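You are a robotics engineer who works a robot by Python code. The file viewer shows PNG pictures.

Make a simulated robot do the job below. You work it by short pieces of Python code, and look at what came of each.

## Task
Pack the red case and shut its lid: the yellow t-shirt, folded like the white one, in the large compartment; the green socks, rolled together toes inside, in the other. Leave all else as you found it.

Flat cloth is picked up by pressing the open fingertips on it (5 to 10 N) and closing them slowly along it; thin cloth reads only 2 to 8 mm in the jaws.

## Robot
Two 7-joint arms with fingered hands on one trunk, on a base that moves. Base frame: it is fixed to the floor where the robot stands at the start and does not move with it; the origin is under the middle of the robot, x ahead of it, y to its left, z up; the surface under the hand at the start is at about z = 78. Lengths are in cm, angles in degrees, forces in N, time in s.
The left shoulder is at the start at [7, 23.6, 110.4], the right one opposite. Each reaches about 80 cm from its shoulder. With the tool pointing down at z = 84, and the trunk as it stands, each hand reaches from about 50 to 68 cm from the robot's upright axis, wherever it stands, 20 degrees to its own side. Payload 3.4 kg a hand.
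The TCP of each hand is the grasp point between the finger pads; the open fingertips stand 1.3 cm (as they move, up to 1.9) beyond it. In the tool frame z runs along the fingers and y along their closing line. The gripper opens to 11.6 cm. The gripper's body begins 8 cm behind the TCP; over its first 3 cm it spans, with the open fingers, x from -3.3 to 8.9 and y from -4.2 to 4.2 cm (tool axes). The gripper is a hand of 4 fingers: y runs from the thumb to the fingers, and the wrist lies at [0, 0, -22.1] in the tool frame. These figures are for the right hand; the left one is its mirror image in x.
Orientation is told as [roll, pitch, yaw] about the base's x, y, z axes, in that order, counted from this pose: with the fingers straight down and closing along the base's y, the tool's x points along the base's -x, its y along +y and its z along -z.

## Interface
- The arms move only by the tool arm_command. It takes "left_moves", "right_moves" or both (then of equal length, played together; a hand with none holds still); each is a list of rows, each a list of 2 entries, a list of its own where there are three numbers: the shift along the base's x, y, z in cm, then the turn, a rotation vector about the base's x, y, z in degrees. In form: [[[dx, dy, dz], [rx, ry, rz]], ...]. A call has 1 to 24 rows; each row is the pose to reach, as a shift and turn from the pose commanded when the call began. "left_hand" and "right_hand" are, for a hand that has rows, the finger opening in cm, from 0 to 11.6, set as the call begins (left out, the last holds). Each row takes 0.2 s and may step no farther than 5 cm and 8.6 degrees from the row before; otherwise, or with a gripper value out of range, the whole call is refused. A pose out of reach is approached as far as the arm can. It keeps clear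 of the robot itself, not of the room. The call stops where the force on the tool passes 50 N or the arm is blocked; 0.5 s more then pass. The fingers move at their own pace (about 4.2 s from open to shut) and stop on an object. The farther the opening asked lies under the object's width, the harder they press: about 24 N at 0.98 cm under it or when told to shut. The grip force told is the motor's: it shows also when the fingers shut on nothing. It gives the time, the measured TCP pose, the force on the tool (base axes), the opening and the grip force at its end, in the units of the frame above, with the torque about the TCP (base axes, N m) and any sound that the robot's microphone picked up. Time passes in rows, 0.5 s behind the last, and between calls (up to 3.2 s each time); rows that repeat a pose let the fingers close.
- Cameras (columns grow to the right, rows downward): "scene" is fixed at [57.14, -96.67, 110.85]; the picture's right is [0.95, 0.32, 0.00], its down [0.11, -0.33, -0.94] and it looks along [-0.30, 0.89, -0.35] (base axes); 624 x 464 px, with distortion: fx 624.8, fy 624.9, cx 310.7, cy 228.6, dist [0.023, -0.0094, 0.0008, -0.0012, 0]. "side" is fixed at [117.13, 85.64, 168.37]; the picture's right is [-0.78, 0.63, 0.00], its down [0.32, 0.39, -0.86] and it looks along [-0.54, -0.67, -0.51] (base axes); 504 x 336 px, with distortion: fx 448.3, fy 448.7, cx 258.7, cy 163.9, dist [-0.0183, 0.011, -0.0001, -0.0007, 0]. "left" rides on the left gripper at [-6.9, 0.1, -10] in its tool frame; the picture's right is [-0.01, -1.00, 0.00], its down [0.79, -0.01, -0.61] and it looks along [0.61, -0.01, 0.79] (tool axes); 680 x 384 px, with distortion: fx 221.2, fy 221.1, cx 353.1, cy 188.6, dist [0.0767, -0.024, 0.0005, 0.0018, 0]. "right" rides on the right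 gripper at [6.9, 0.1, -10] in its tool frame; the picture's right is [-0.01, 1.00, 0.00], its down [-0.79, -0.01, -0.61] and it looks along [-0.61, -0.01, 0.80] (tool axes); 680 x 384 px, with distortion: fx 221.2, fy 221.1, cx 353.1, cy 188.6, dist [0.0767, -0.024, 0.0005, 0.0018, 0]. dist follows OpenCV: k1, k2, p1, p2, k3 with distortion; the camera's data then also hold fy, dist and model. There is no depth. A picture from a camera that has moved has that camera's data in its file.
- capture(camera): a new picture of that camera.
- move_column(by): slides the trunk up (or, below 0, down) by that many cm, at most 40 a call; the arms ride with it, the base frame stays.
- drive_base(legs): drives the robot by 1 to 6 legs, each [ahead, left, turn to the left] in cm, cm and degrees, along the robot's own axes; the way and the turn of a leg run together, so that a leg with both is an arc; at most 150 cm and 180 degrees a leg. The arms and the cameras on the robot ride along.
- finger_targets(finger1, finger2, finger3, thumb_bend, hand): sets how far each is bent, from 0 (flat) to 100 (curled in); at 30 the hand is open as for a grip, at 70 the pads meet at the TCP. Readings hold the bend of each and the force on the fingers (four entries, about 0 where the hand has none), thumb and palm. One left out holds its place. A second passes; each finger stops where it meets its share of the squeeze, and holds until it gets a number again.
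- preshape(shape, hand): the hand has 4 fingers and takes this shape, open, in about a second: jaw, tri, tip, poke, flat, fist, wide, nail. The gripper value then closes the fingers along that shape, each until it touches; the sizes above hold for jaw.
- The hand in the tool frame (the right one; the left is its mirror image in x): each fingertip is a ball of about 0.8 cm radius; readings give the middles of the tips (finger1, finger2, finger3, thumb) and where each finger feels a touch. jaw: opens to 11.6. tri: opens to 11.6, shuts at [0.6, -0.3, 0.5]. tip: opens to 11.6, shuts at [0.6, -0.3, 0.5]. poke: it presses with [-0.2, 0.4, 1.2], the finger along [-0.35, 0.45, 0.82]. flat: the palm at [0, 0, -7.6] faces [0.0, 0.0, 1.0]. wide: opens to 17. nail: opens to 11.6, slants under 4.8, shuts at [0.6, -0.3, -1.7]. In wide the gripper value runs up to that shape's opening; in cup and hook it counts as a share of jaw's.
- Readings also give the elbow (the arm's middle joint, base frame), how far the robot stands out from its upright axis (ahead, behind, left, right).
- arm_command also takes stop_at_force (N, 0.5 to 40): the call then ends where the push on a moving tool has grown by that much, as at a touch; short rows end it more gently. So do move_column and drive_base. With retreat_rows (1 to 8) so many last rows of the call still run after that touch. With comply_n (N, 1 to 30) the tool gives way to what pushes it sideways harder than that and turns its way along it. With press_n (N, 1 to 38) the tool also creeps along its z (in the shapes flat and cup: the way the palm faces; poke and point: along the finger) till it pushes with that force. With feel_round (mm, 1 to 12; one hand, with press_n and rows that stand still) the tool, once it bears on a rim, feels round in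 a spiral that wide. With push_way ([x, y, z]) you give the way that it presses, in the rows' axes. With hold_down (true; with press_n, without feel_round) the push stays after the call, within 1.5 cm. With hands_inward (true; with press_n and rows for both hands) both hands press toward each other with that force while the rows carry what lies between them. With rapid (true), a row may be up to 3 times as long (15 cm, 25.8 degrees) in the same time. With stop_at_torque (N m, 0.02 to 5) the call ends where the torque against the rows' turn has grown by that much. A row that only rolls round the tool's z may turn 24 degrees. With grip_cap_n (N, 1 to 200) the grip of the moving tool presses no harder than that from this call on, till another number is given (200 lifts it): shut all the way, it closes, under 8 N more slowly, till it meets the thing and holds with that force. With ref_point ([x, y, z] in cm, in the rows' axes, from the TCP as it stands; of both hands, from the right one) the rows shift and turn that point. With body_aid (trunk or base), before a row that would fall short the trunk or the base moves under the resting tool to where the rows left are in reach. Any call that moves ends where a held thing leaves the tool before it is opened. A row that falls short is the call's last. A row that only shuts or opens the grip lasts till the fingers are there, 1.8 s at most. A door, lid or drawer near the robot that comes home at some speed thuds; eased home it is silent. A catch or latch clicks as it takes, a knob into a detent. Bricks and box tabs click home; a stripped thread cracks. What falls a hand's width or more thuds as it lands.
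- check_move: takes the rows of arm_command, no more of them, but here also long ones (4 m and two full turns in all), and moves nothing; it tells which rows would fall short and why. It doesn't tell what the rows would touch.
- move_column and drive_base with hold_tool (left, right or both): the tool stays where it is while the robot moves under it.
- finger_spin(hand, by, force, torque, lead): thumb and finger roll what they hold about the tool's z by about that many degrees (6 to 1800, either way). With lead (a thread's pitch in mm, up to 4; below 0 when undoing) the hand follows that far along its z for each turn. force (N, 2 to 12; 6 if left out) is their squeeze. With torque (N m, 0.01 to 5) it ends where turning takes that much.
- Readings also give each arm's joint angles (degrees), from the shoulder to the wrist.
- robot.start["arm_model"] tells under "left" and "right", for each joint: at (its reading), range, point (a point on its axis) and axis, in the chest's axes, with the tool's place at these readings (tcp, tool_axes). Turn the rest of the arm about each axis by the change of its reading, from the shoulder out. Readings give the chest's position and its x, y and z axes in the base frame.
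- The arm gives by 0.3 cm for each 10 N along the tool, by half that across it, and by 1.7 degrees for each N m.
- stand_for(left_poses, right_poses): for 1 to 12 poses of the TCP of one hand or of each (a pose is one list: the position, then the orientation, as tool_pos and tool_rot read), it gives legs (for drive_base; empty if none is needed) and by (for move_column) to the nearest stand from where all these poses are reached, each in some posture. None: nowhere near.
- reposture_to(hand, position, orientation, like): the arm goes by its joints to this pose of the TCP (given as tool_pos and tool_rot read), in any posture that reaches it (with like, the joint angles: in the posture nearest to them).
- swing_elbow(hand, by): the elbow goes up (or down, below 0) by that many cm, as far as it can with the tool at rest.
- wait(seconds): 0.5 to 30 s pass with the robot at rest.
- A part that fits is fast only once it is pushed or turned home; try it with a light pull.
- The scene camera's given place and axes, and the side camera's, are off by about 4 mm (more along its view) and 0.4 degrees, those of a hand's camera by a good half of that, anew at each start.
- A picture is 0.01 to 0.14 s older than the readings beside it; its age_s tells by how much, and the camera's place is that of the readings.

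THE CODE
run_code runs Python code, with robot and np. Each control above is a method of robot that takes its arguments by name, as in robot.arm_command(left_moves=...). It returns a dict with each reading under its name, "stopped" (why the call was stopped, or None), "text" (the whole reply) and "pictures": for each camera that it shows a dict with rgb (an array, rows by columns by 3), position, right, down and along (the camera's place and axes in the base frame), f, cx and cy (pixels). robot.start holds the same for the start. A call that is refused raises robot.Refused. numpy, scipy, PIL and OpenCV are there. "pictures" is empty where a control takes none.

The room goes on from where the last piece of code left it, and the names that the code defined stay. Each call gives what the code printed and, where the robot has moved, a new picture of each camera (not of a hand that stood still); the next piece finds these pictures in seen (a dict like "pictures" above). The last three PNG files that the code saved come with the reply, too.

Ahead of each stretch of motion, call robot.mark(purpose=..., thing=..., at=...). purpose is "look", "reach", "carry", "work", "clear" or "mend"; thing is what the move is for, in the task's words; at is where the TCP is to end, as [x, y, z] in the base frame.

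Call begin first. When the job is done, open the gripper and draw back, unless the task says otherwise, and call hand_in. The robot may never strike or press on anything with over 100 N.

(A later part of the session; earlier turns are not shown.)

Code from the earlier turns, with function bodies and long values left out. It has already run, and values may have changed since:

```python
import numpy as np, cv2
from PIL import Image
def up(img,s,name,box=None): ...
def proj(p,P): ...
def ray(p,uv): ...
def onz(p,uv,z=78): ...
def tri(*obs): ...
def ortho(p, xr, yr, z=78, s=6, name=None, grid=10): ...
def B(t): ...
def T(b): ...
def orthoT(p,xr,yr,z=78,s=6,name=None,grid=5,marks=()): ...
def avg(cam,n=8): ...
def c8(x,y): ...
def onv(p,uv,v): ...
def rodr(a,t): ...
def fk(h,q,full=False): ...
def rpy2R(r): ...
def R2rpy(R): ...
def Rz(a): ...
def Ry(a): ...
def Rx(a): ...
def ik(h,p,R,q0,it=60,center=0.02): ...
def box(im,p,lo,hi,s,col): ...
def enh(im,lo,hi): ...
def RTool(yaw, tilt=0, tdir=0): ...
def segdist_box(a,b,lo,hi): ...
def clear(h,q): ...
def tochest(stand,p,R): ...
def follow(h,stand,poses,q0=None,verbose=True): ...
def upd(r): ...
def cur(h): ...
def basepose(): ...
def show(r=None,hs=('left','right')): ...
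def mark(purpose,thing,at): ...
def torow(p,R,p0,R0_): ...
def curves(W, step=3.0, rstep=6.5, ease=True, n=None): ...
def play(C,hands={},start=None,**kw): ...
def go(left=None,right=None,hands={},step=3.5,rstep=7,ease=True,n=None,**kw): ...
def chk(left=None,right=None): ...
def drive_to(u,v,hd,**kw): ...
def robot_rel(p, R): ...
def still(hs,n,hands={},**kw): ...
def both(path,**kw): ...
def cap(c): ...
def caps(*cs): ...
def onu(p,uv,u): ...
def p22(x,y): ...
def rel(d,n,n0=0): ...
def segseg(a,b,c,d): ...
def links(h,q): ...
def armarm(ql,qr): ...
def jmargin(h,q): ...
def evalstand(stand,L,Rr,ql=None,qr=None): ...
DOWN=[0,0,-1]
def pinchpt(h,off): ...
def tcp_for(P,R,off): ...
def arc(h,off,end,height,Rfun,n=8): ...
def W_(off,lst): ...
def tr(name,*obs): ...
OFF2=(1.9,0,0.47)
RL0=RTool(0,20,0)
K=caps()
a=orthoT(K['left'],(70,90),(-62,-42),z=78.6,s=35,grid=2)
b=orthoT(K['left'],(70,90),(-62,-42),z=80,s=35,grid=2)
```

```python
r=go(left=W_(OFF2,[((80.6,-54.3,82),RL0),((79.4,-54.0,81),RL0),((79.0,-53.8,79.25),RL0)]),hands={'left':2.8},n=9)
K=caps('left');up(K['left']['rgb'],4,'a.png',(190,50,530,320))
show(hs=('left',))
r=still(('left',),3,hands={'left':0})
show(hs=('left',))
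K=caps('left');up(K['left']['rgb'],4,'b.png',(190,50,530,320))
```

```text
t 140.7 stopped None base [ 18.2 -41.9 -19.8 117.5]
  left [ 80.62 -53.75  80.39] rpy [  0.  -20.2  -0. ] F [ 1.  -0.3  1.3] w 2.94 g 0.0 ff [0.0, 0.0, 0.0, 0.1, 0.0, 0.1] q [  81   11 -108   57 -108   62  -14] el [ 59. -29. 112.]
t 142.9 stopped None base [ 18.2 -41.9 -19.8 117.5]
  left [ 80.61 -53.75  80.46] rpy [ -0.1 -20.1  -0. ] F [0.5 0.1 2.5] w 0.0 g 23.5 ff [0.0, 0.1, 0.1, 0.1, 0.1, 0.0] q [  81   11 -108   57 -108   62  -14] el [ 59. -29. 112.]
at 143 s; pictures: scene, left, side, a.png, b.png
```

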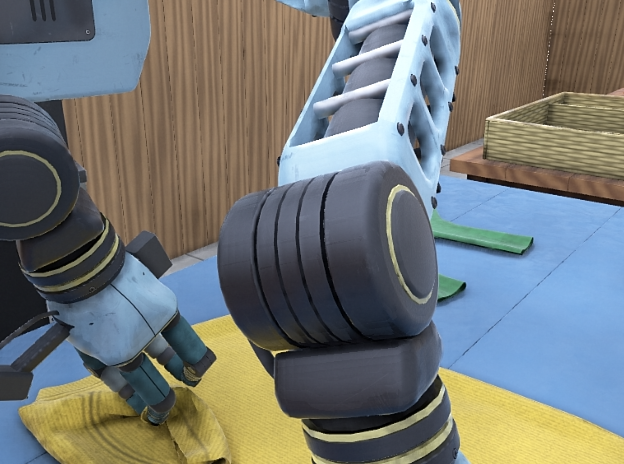

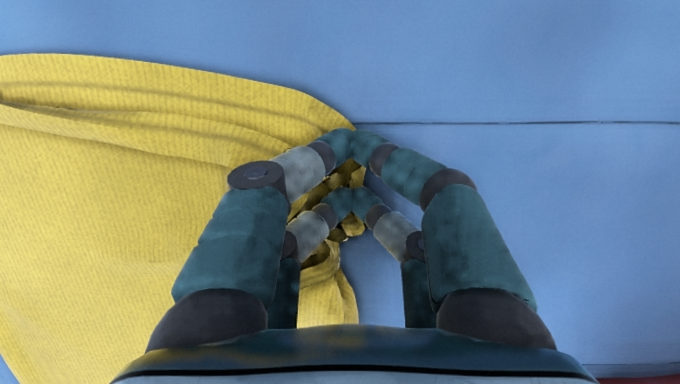

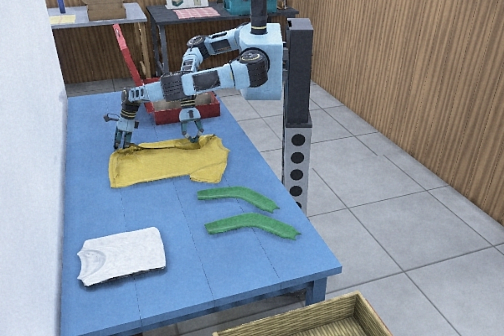

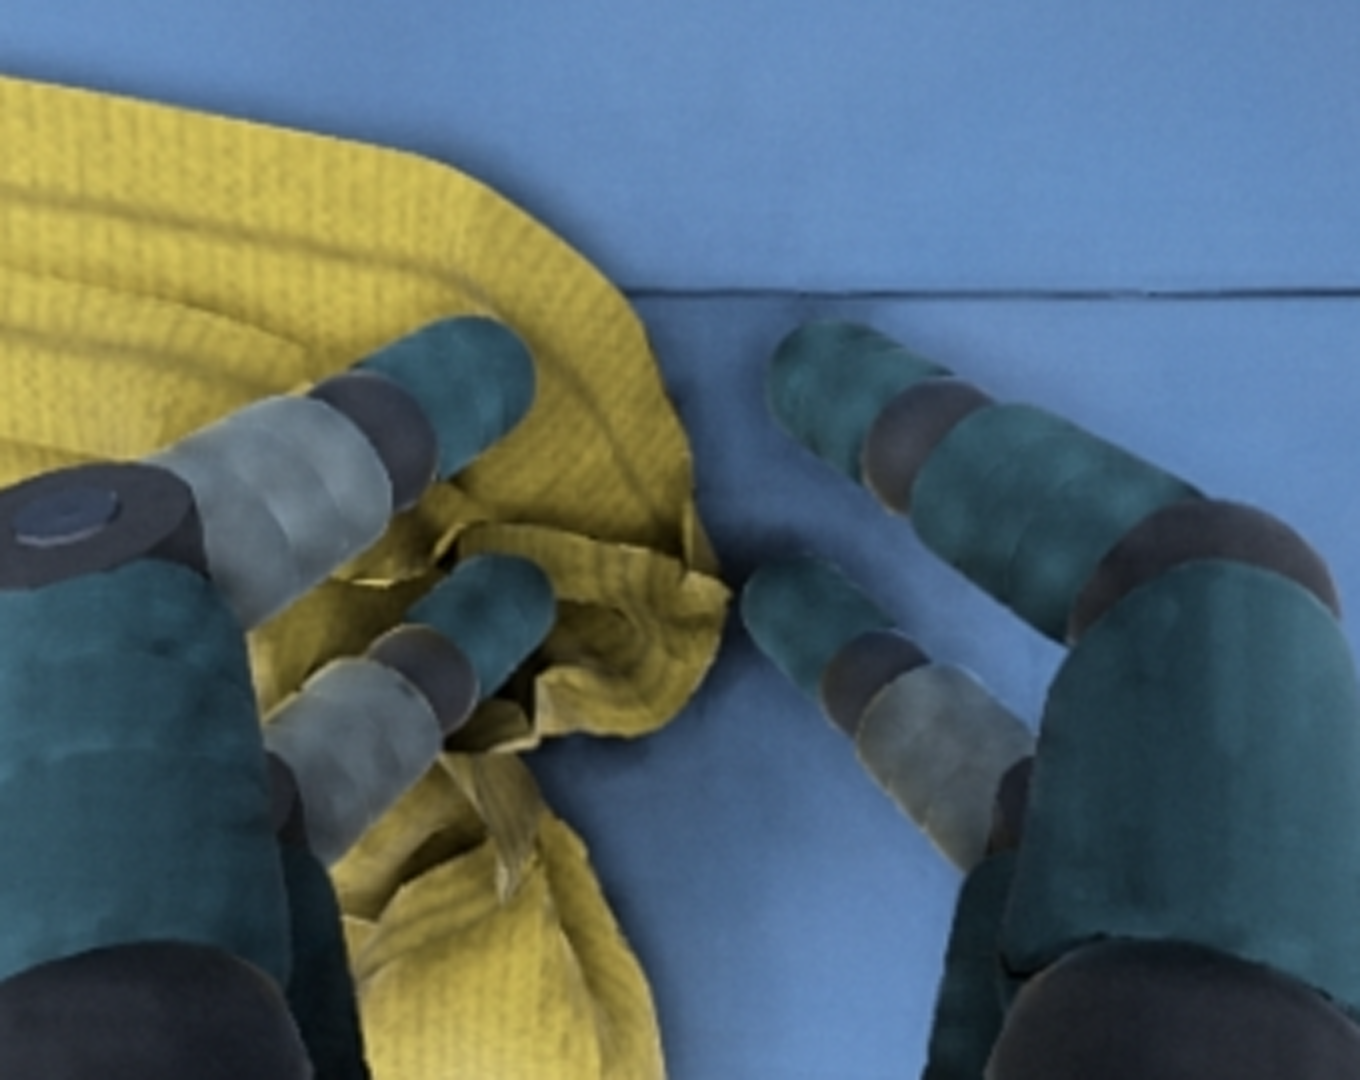

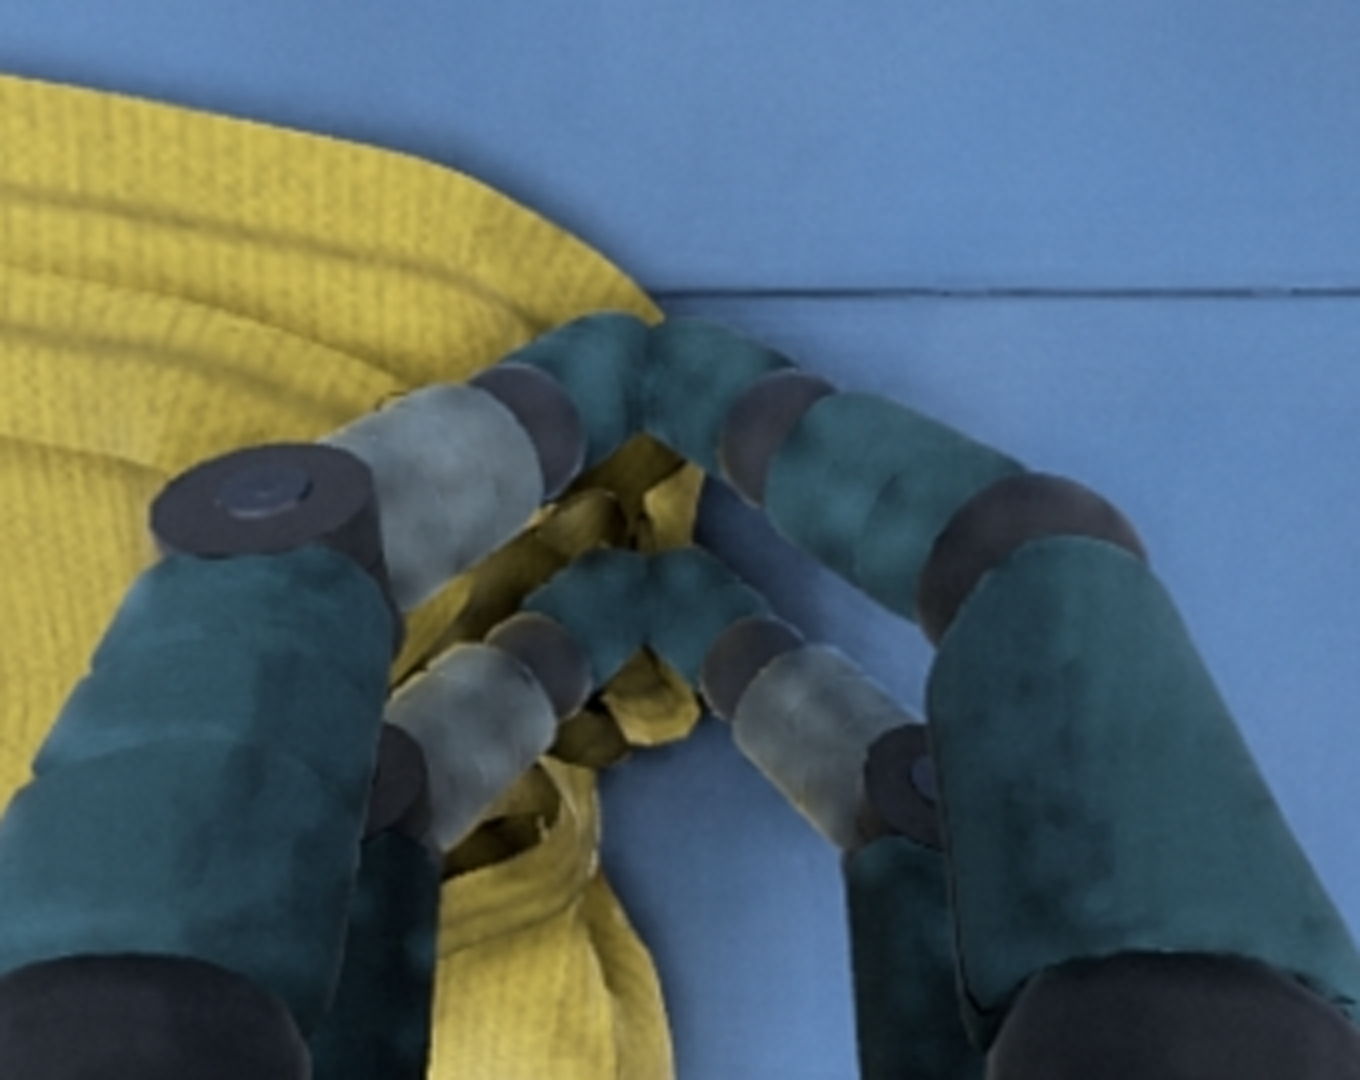

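```python
Rd=Rx(-22)@RTool(0,30,0)
OFFd=(1.9,0.4,0.47)
p0=pinchpt('left',OFFd);print(p0.round(2))
Wd=W_(OFFd,[((82,-56.2,79.2),Rx(-11)@RTool(0,25,0)),((85,-59,79.2),Rd)])
r=chk(left=Wd)
if 'every row' in r['text']:
    pr,Rr=cur('right')
    r=go(right=[(pr+[0,0,-1.0],Rr)],n=3)
    r=still(('left','right'),6,press_n=6,push_way=DOWN)
    show()
    z0=pinchpt('left',OFFd)[2]
    Wd=W_(OFFd,[((82,-56.2,z0),Rx(-11)@RTool(0,25,0)),((85,-59,z0),Rd)])
    r=go(left=Wd,right=[cur('right')]*2,n=14,press_n=6,push_way=DOWN)
    show()
    K=caps();up(K['left']['rgb'],2.2,'a.png')
    orthoT(K['side'],(20,100),(-85,0),z=78.6,s=12,name='b.png')
```

```text
[ 78.99 -53.35  79.37]
every row is in reach
left fingertips at the last pose, as now bent (base frame): [[63.7, -84.5, 80.7], [60.4, -84.1, 78.9], [60.1, -84.9, 79.3], [63.4, -85.3, 81.1]]
t 147.4 stopped None base [ 18.2 -41.9 -19.8 117.5]
  left [ 80.61 -53.75  80.36] rpy [ -0.1 -20.1  -0. ] F [0.8 0.5 5.9] w 0.0 g 24.0 ff [0.0, 0.1, 0.0, 0.1, 0.0, 0.0] q [  81   11 -108   57 -108   62  -14] el [ 59. -29. 112.]
  right [ 51.34 -46.11  80.7 ] rpy [ -0.2 -24.9  90. ] F [2.3 5.9 3. ] w 0.0 g 23.9 ff [0.0, 0.0, 0.0, 0.0, 0.0, 0.0] q [  73   21 -104  105 -100   53   64] el [ 38. -82. 109.]
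t 150.7 stopped None base [ 18.2 -41.9 -19.8 117.5]
  left [ 86.28 -58.86  80.62] rpy [-24.4 -27.4  11.7] F [-0.6  2.5  6.2] w 0.0 g 24.0 ff [0.0, 0.0, 0.0, 0.0, 0.0, 0.1] q [  76   10 -105   48 -114   37   -9] el [ 58. -29. 110.]
  right [ 51.35 -46.08  80.47] rpy [ -0.2 -24.8  90. ] F [2.8 5.3 6.1] w 0.0 g 24.1 ff [0.0, 0.0, 0.1, 0.0, 0.1, 0.0] q [  73   20 -104  105 -100   53   64] el [ 38. -82. 109.]
at 151 s; pictures: scene, right, left, side, a.png, b.png
```

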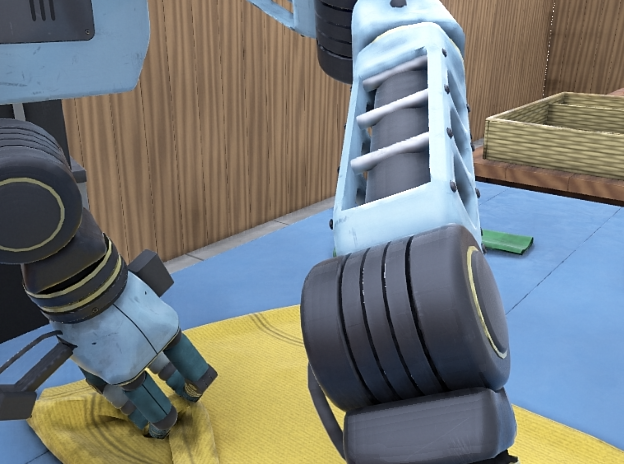

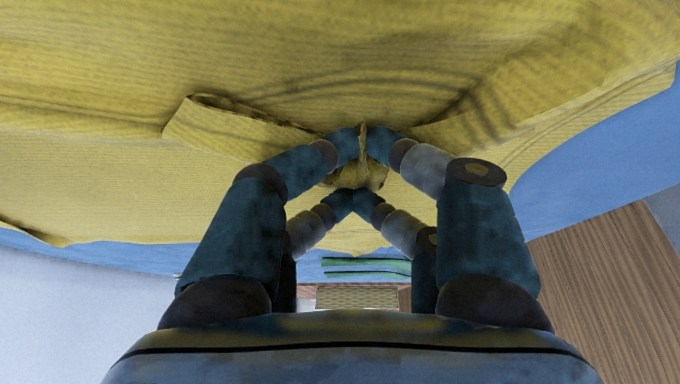

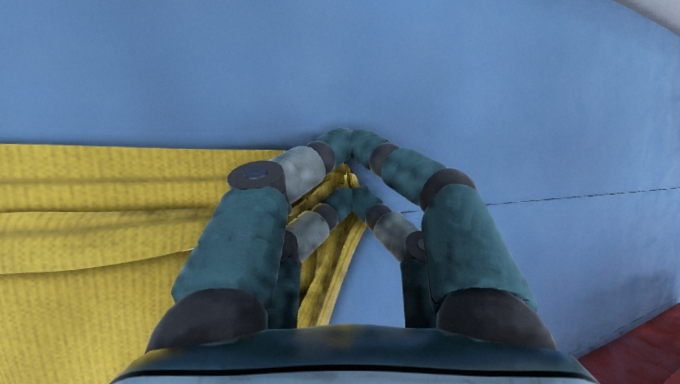

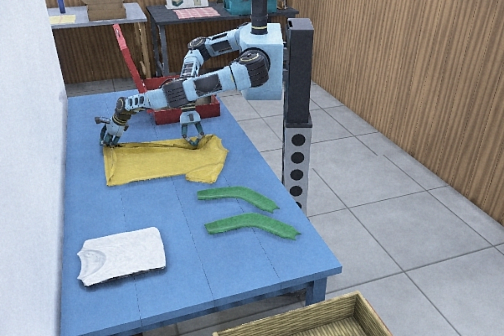

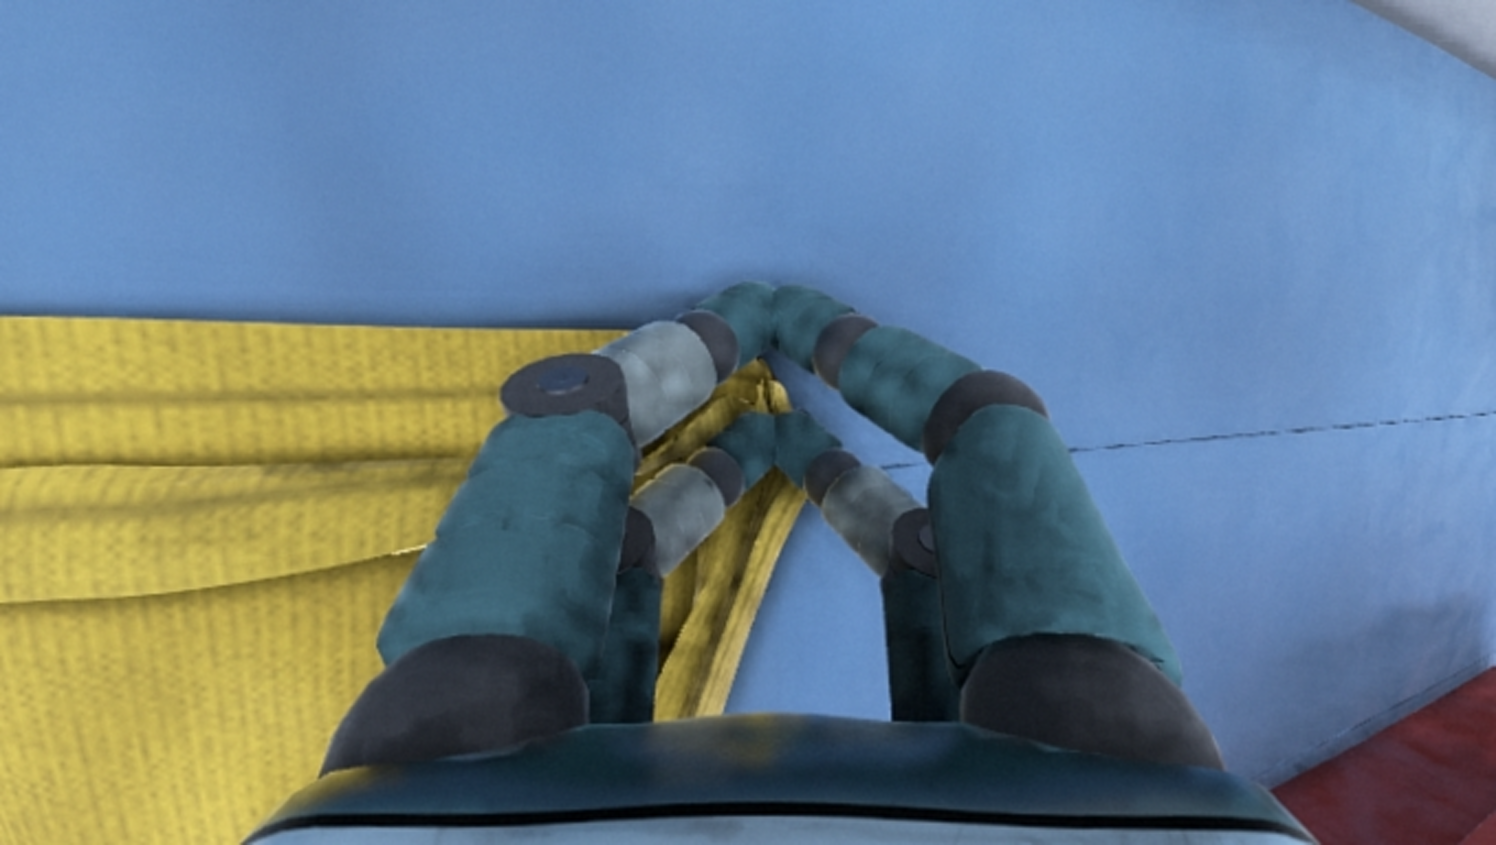

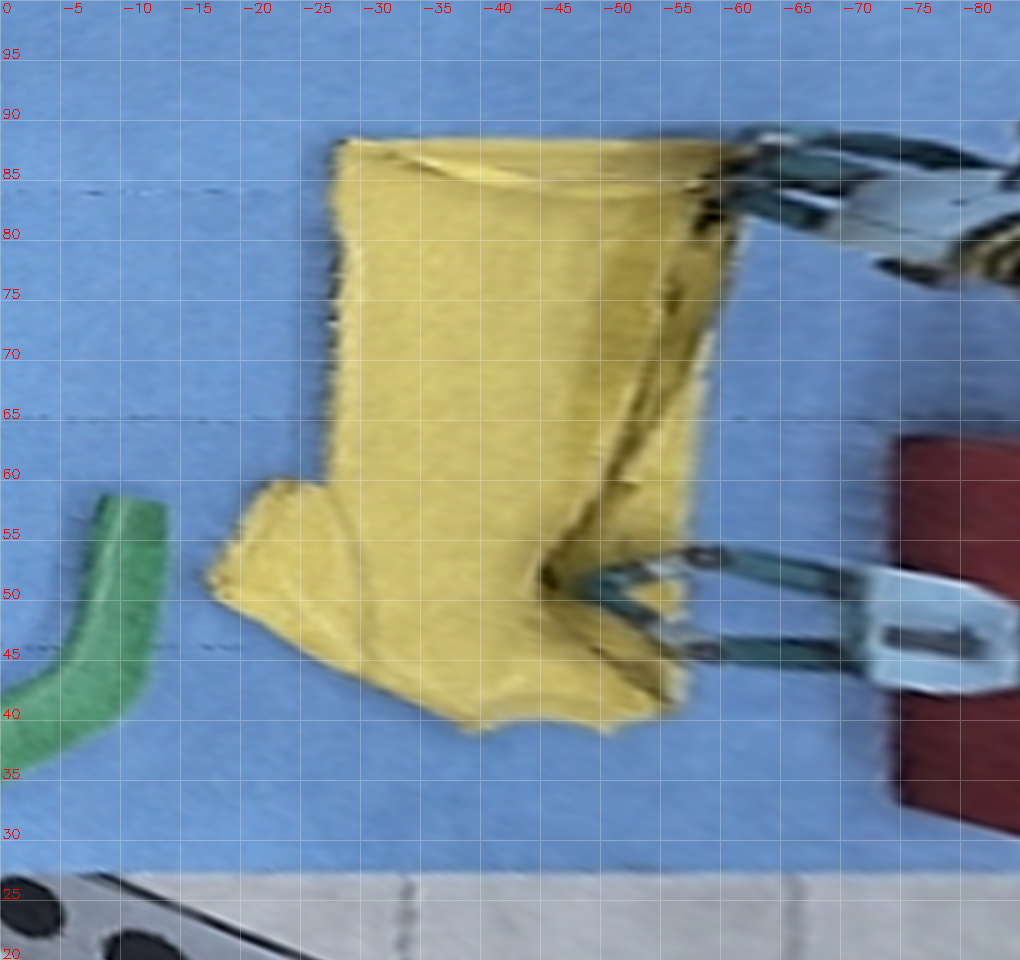

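```python
pl,Rl=cur('left')
r=go(left=[(pl+[0,0.6,2.8],Rl)],step=1.0)
show(hs=('left',))
K=caps();up(K['left']['rgb'],4,'a.png',(190,50,530,320))
up(K['side']['rgb'],14,'c.png',(90,120,170,190))
```

```text
t 154.6 stopped None base [ 18.2 -41.9 -19.8 117.5]
  left [ 86.42 -58.3   83.21] rpy [-24.5 -27.6  11.8] F [ 1.8  0.7 -1. ] w 0.0 g 3.4 ff [0.1, 0.0, 0.1, 0.0, 0.0, 0.0] q [  79   14 -104   55 -116   40   -7] el [ 59. -27. 112.]
at 155 s; pictures: scene, left, side, a.png, c.png
```

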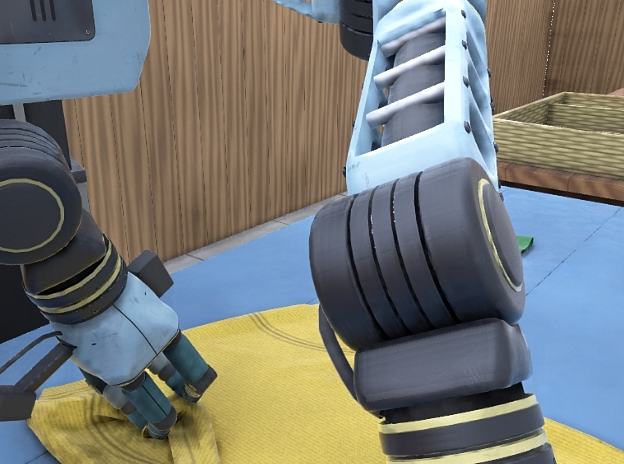

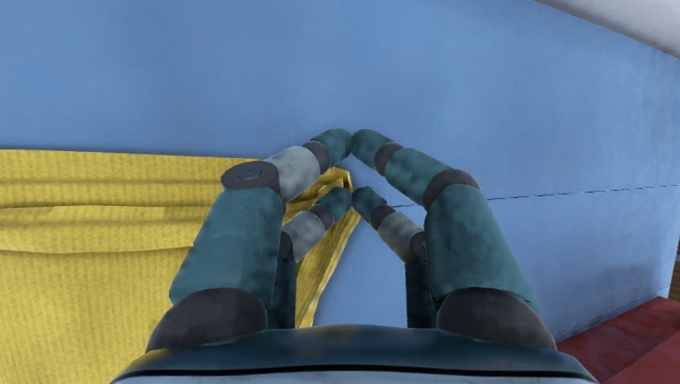

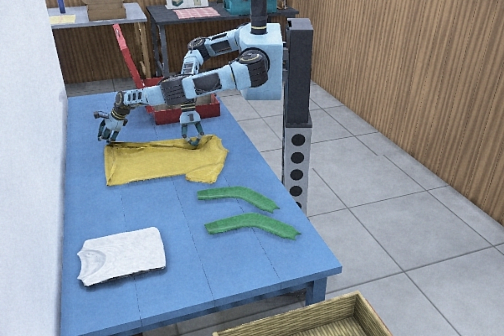

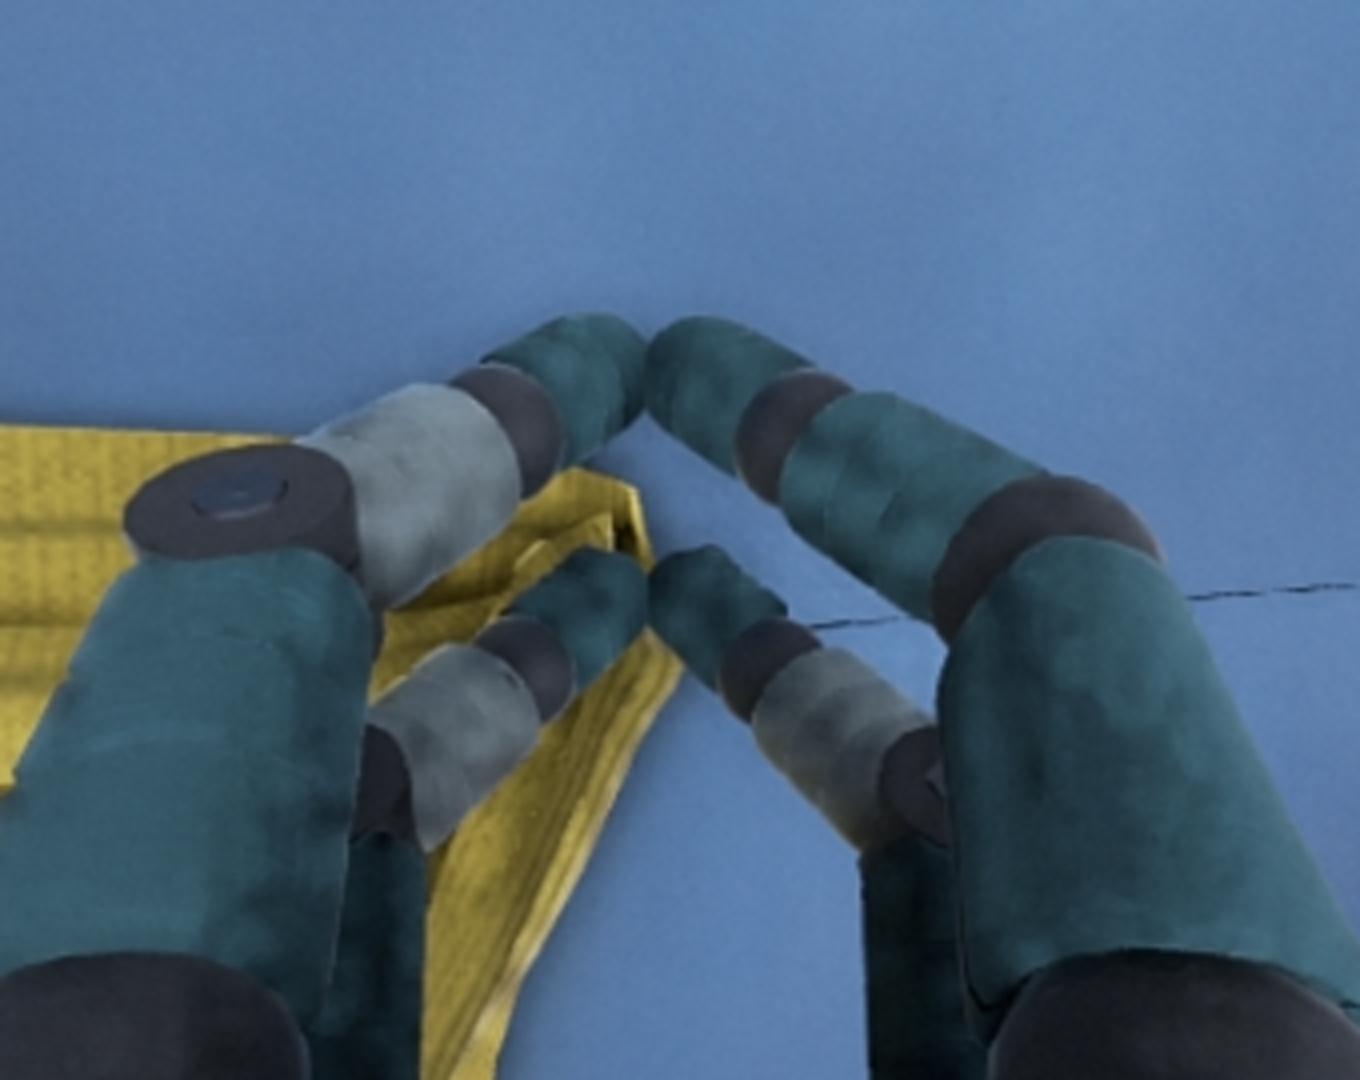

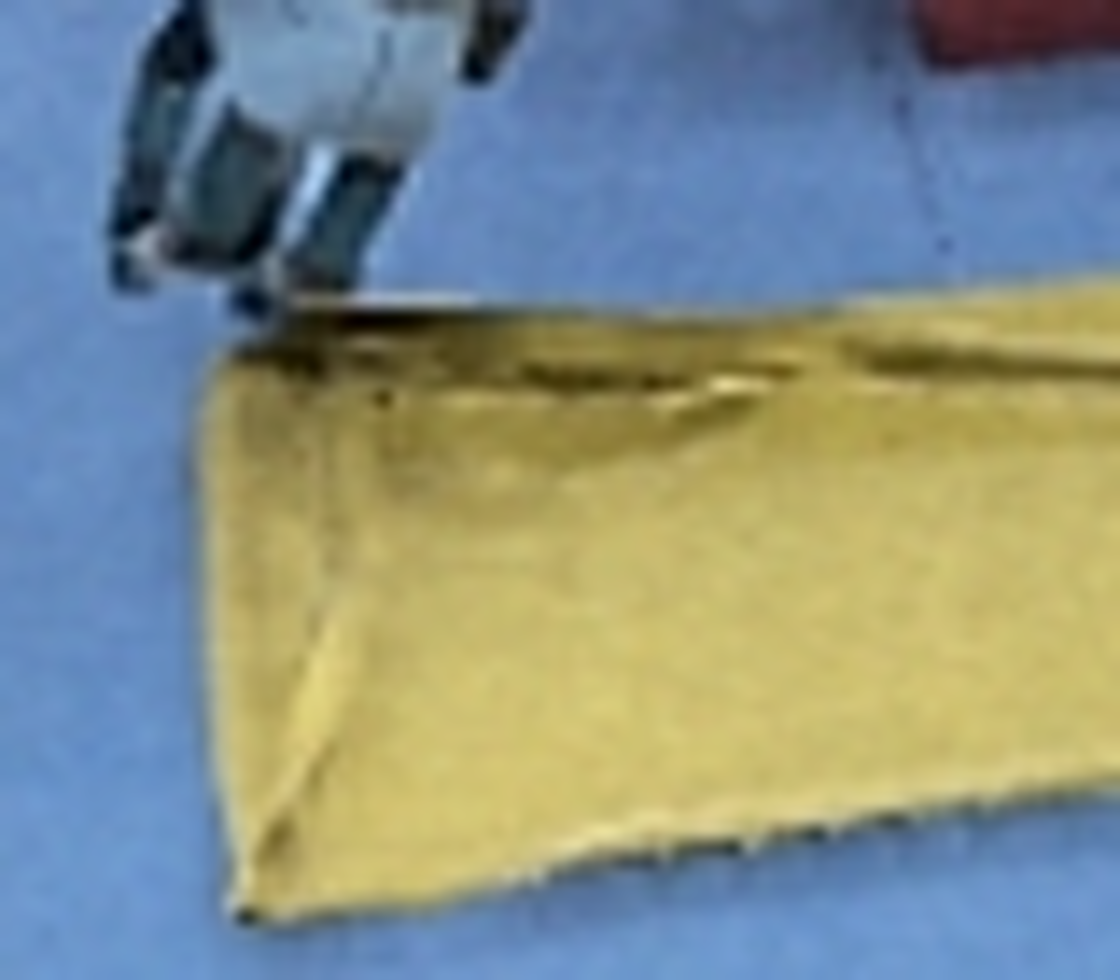

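```python
def z4(x,y): return (190+(x+.5)/4-.5,50+(y+.5)/4-.5)
def along_ray(p,uv,q,zs):
    for z in zs:
        X=onz(p,[uv],z)[0];print('  z',z,T(X).round(1),'other px',((proj(q,X)[0]-[90,120]+.5)*14).round(0))
for uv in [(680,665),(620,740),(520,920),(440,1070),(635,490)]:
    print(uv);along_ray(K['left'],z4(*uv),K['side'],(78.5,79.5,80.5,81.5))
orthoT(K['left'],(62,92),(-66,-36),z=79.5,s=35,grid=2,name='a.png')
```

```text
(680, 665)
  z 78.5 [ 82.9 -60.8  78.5] other px [363. 348.]
  z 79.5 [ 83.2 -60.4  79.5] other px [349. 327.]
  z 80.5 [ 83.5 -60.   80.5] other px [335. 305.]
  z 81.5 [ 83.8 -59.5  81.5] other px [321. 283.]
(620, 740)
  z 78.5 [ 81.5 -59.6  78.5] other px [413. 359.]
  z 79.5 [ 81.9 -59.2  79.5] other px [396. 337.]
  z 80.5 [ 82.3 -58.8  80.5] other px [379. 315.]
  z 81.5 [ 82.6 -58.5  81.5] other px [362. 293.]
(520, 920)
  z 78.5 [ 78.2 -57.5  78.5] other px [530. 372.]
  z 79.5 [ 78.8 -57.3  79.5] other px [506. 349.]
  z 80.5 [ 79.4 -57.1  80.5] other px [482. 326.]
  z 81.5 [ 80.  -56.8  81.5] other px [458. 303.]
(440, 1070)
  z 78.5 [ 75.6 -56.   78.5] other px [622. 381.]
  z 79.5 [ 76.4 -55.8  79.5] other px [593. 357.]
  z 80.5 [ 77.1 -55.7  80.5] other px [564. 334.]
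  z 81.5 [ 77.9 -55.6  81.5] other px [534. 310.]
(635, 490)
  z 78.5 [ 86.5 -59.9  78.5] other px [245. 380.]
  z 79.5 [ 86.5 -59.5  79.5] other px [238. 357.]
  z 80.5 [ 86.6 -59.1  80.5] other px [231. 333.]
  z 81.5 [ 86.6 -58.7  81.5] other px [224. 310.]
at 155 s; pictures: a.png
```

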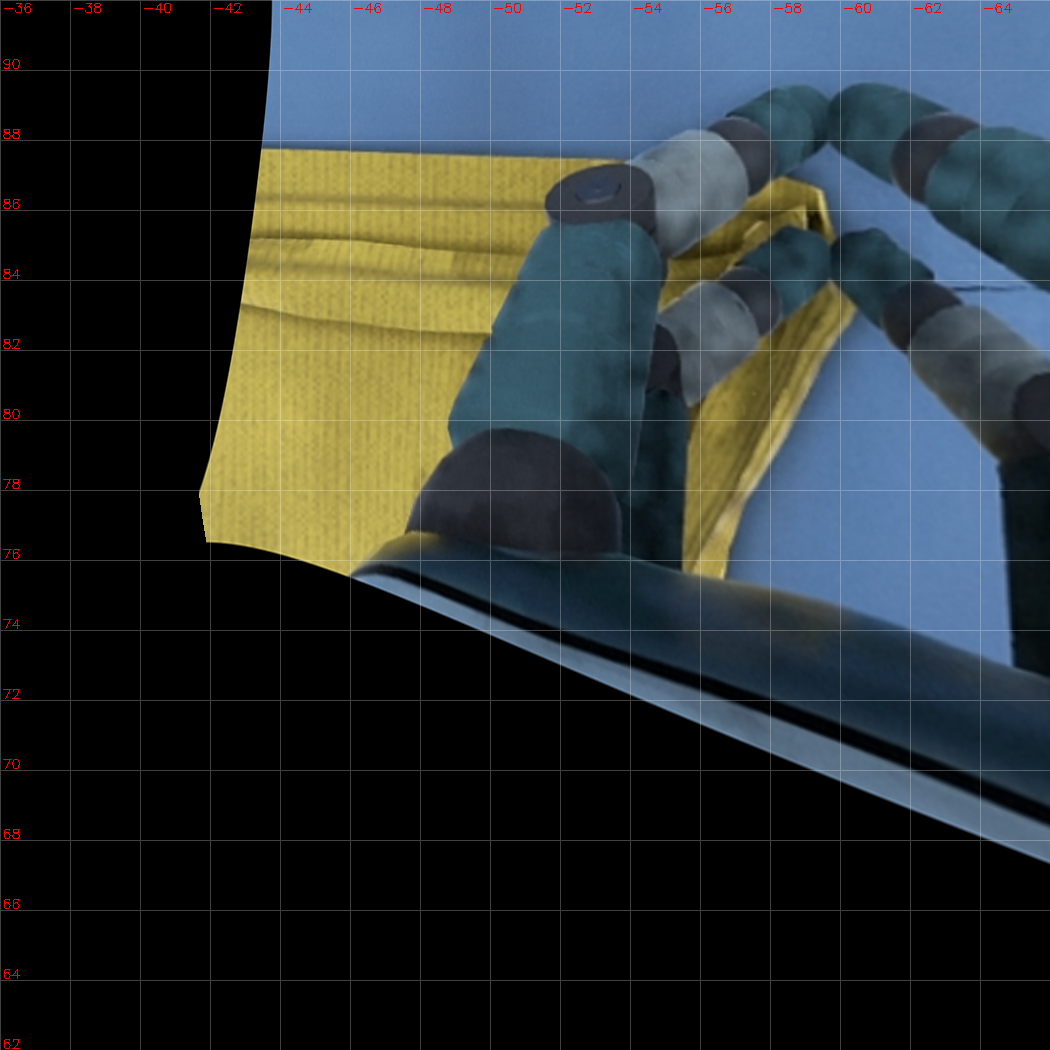

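```python
Rg=Rx(-6)@RTool(-10,33,0)
Wg=W_(OFF2,[((83.8,-58.8,82.6),Rx(-14)@RTool(-5,32,0)),((83.2,-58.8,81.5),Rg),((83.0,-58.7,79.9),Rg)])
r=chk(left=Wg)
if 'every row' in r['text']:
    r=go(left=Wg,hands={'left':3.4},n=10)
    K=caps('left');up(K['left']['rgb'],4,'a.png',(190,50,530,320))
    r=still(('left',),2,hands={'left':0})
    show()
    K=caps('left');up(K['left']['rgb'],4,'b.png',(190,50,530,320))
```

```text
every row is in reach
left fingertips at the last pose, as now bent (base frame): [[61.7, -84.0, 81.9], [58.9, -82.5, 79.8], [58.2, -83.8, 79.9], [61.1, -85.1, 82.0]]
t 159.5 stopped None base [ 18.2 -41.9 -19.8 117.5]
  left [ 84.35 -58.89  81.33] rpy [ -1.  -33.5  -7.8] F [0.9 0.2 0.4] w 0.0 g 24.2 ff [0.0, 0.0, 0.0, 0.0, 0.0, 0.0] q [  79    2 -111   47 -118   52  -15] el [ 57. -33. 111.]
  right [ 51.35 -46.11  80.45] rpy [ -0.2 -24.9  90. ] F [2.3 6.4 6.6] w 0.0 g 23.6 ff [0.0, 0.0, 0.1, 0.0, 0.1, 0.0] q [  73   21 -104  105 -101   53   64] el [ 38. -82. 109.]
at 160 s; pictures: scene, left, side, a.png, b.png
```

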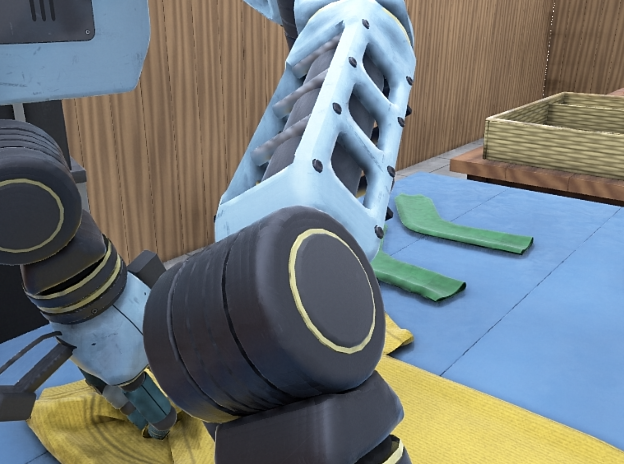

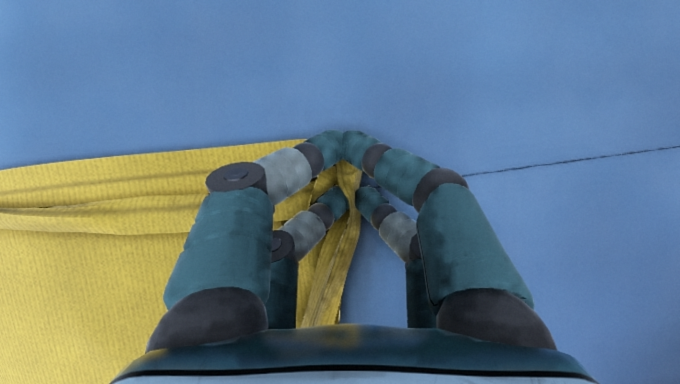

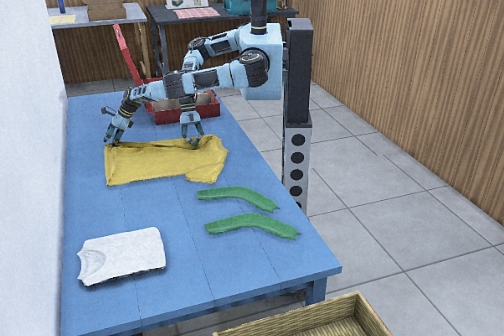

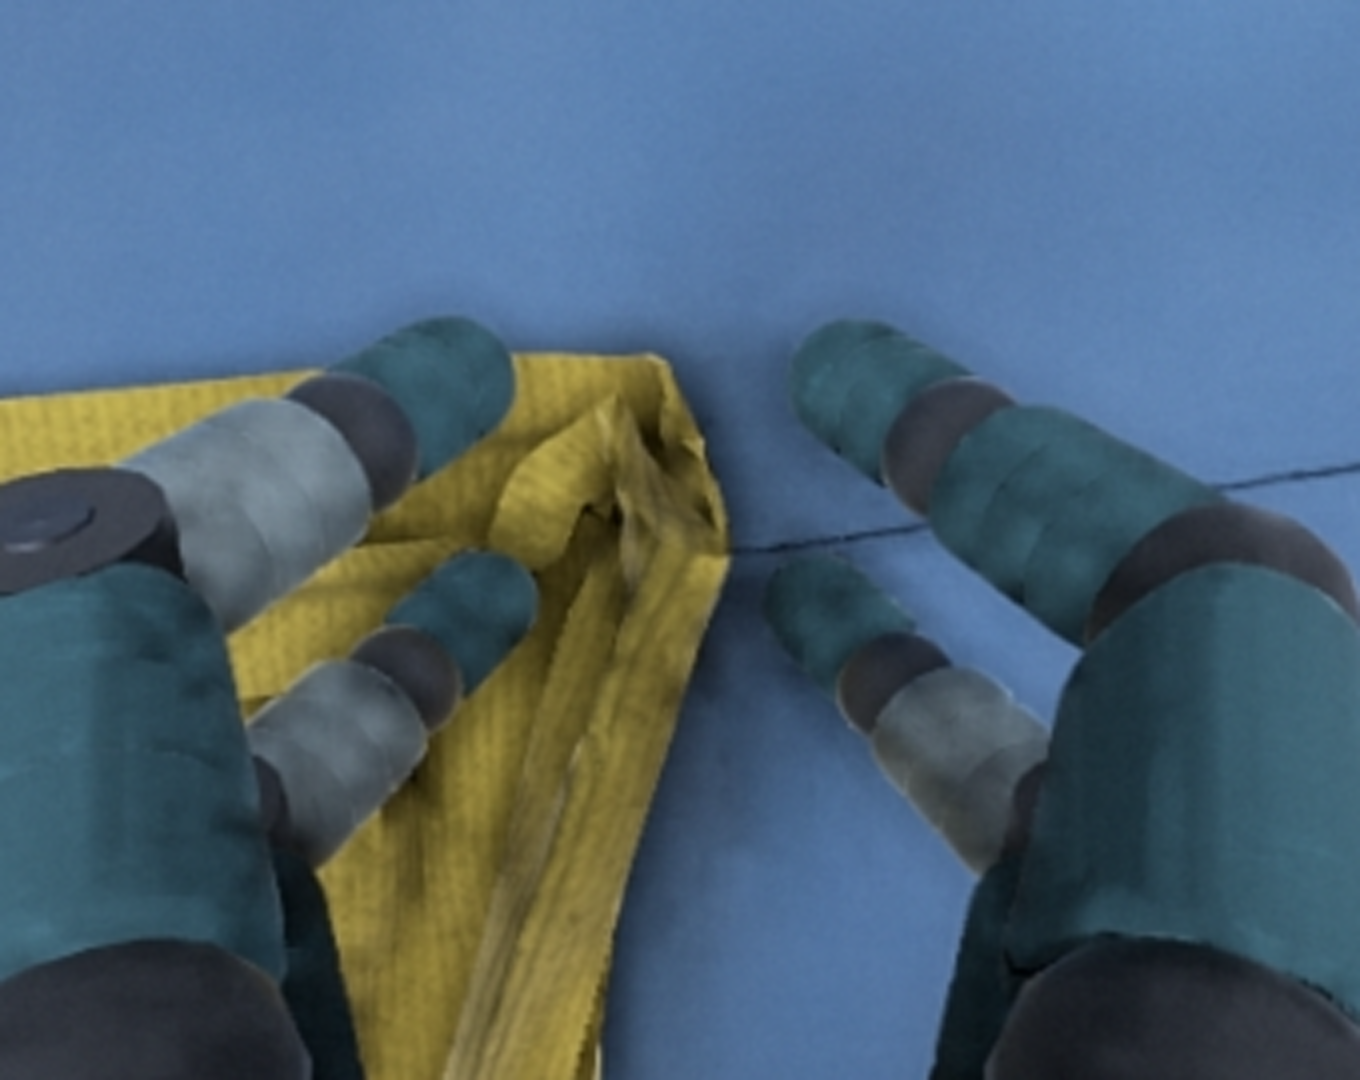

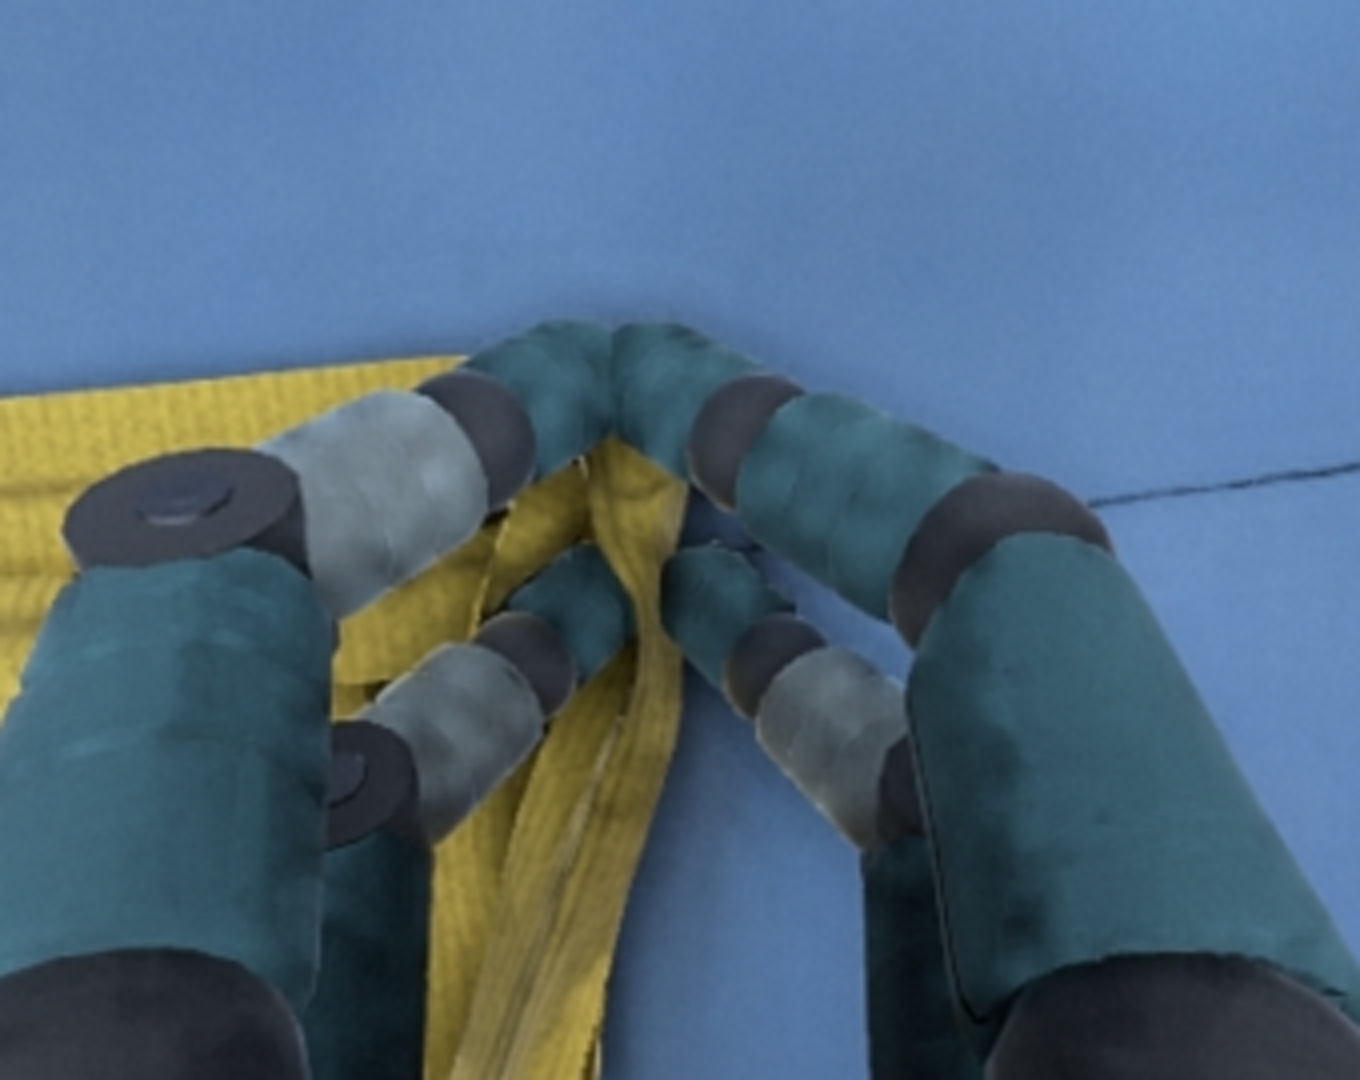

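```python
WL=W_(OFF2,[((83.3,-58,83),Rx(-14)@RTool(-5,31,0)),((83.6,-55,85),Rx(-28)@RTool(0,29,0)),((83.8,-51.3,83.6),Rx(-42)@RTool(0,27,0)),((83.8,-49.2,80.7),Rx(-52)@RTool(0,25,0))])
WR=W_(OFF2,[((51.3,-46.5,83.5),RTool(90,20,90)),((51.2,-43.3,86),RTool(90,8,90)),((51.2,-40.8,84.5),RTool(90,4,-90)),((51.2,-40,81.5),RTool(90,12,-90))])
r=chk(left=WL,right=WR)
if 'every row' in r['text']:
    mark('work','yellow t-shirt',WL[-1][0])
    r=go(left=WL,right=WR,step=1.5,rstep=5)
    show()
    K=caps()
    orthoT(K['right'],(32,92),(-66,-16),z=79.2,s=20,name='a.png')
    up(K['left']['rgb'],2.2,'b.png')
```

```text
right hand would fall short: row 4 (row 4: the arm would meet the robot's body; short by 0.5 cm and 1.0 degrees; no clear posture reaches the last pose from here; it does with the base 7.1 cm ahead and 7.1 to the left; it does with the tool turned by [-5.0, -14.0, 3.0] degrees about the base axes; with body_aid the robot looks for a place from which the rows are in reach)
left fingertips at the last pose, as now bent (base frame): [[66.3, -73.8, 80.9], [62.6, -74.2, 79.9], [62.3, -75.1, 81.2], [66.1, -74.3, 81.7]]
right fingertips at the last pose, as now bent (base frame): [[33.6, -54.4, 81.4], [35.6, -51.1, 80.8], [36.6, -51.5, 80.8], [35.1, -54.8, 81.4]]
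at 162 s; pictures: scene, side
```

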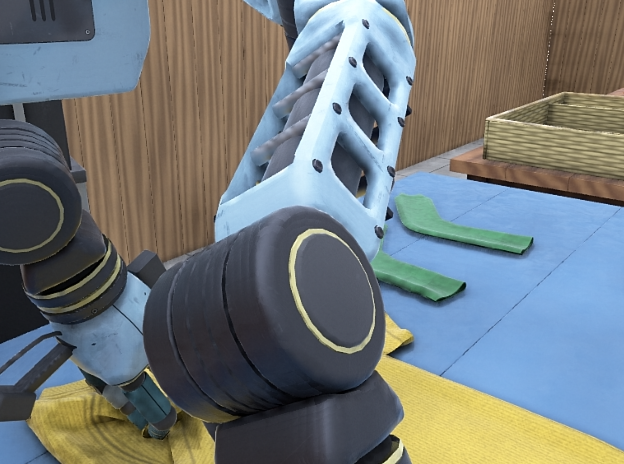

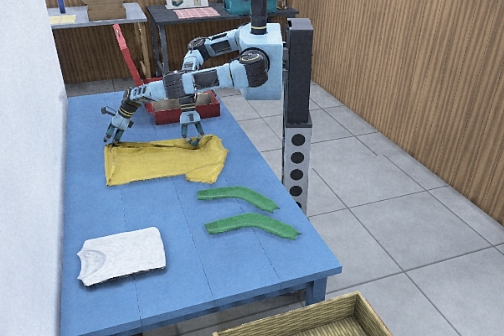

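```python
WR=W_(OFF2,[((51.3,-46.5,83.5),RTool(90,20,90)),((51.2,-43.3,86),RTool(90,10,90)),((51.2,-40.8,84.5),RTool(90,0,-90)),((51.2,-40,81.5),RTool(90,5,-90))])
r=chk(left=WL,right=WR)
if 'every row' in r['text']:
    mark('work','yellow t-shirt',WL[-1][0])
    r=go(left=WL,right=WR,step=1.5,rstep=5)
    show()
    K=caps()
    orthoT(K['right'],(32,92),(-66,-16),z=79.2,s=20,name='a.png')
    up(K['left']['rgb'],2.2,'b.png')
```

```text
every row is in reach
left fingertips at the last pose, as now bent (base frame): [[66.3, -73.8, 80.9], [62.6, -74.2, 79.9], [62.3, -75.1, 81.2], [66.1, -74.3, 81.7]]
right fingertips at the last pose, as now bent (base frame): [[33.6, -54.4, 81.4], [35.6, -51.1, 81.3], [36.6, -51.4, 81.3], [35.1, -54.8, 81.4]]
t 168.5 stopped None base [ 18.2 -41.9 -19.8 117.6]
  left [ 85.29 -48.2   81.47] rpy [-54.5 -15.3  20.4] F [2.8 2.2 0. ] w 0.0 g 24.2 ff [0.0, 0.1, 0.0, 0.0, 0.0, 0.0] q [ 63  44 -91  73 -73  11 -53] el [ 57. -13. 108.]
  right [ 51.22 -37.94  81.67] rpy [ 0.2  4.8 90. ] F [1.  6.1 3.2] w 0.0 g 24.3 ff [0.0, 0.1, 0.0, 0.0, 0.1, 0.1] q [  80  -18 -108   81  -98   79   81] el [ 44. -64. 112.]
at 169 s; pictures: scene, right, left, side, a.png, b.png
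```

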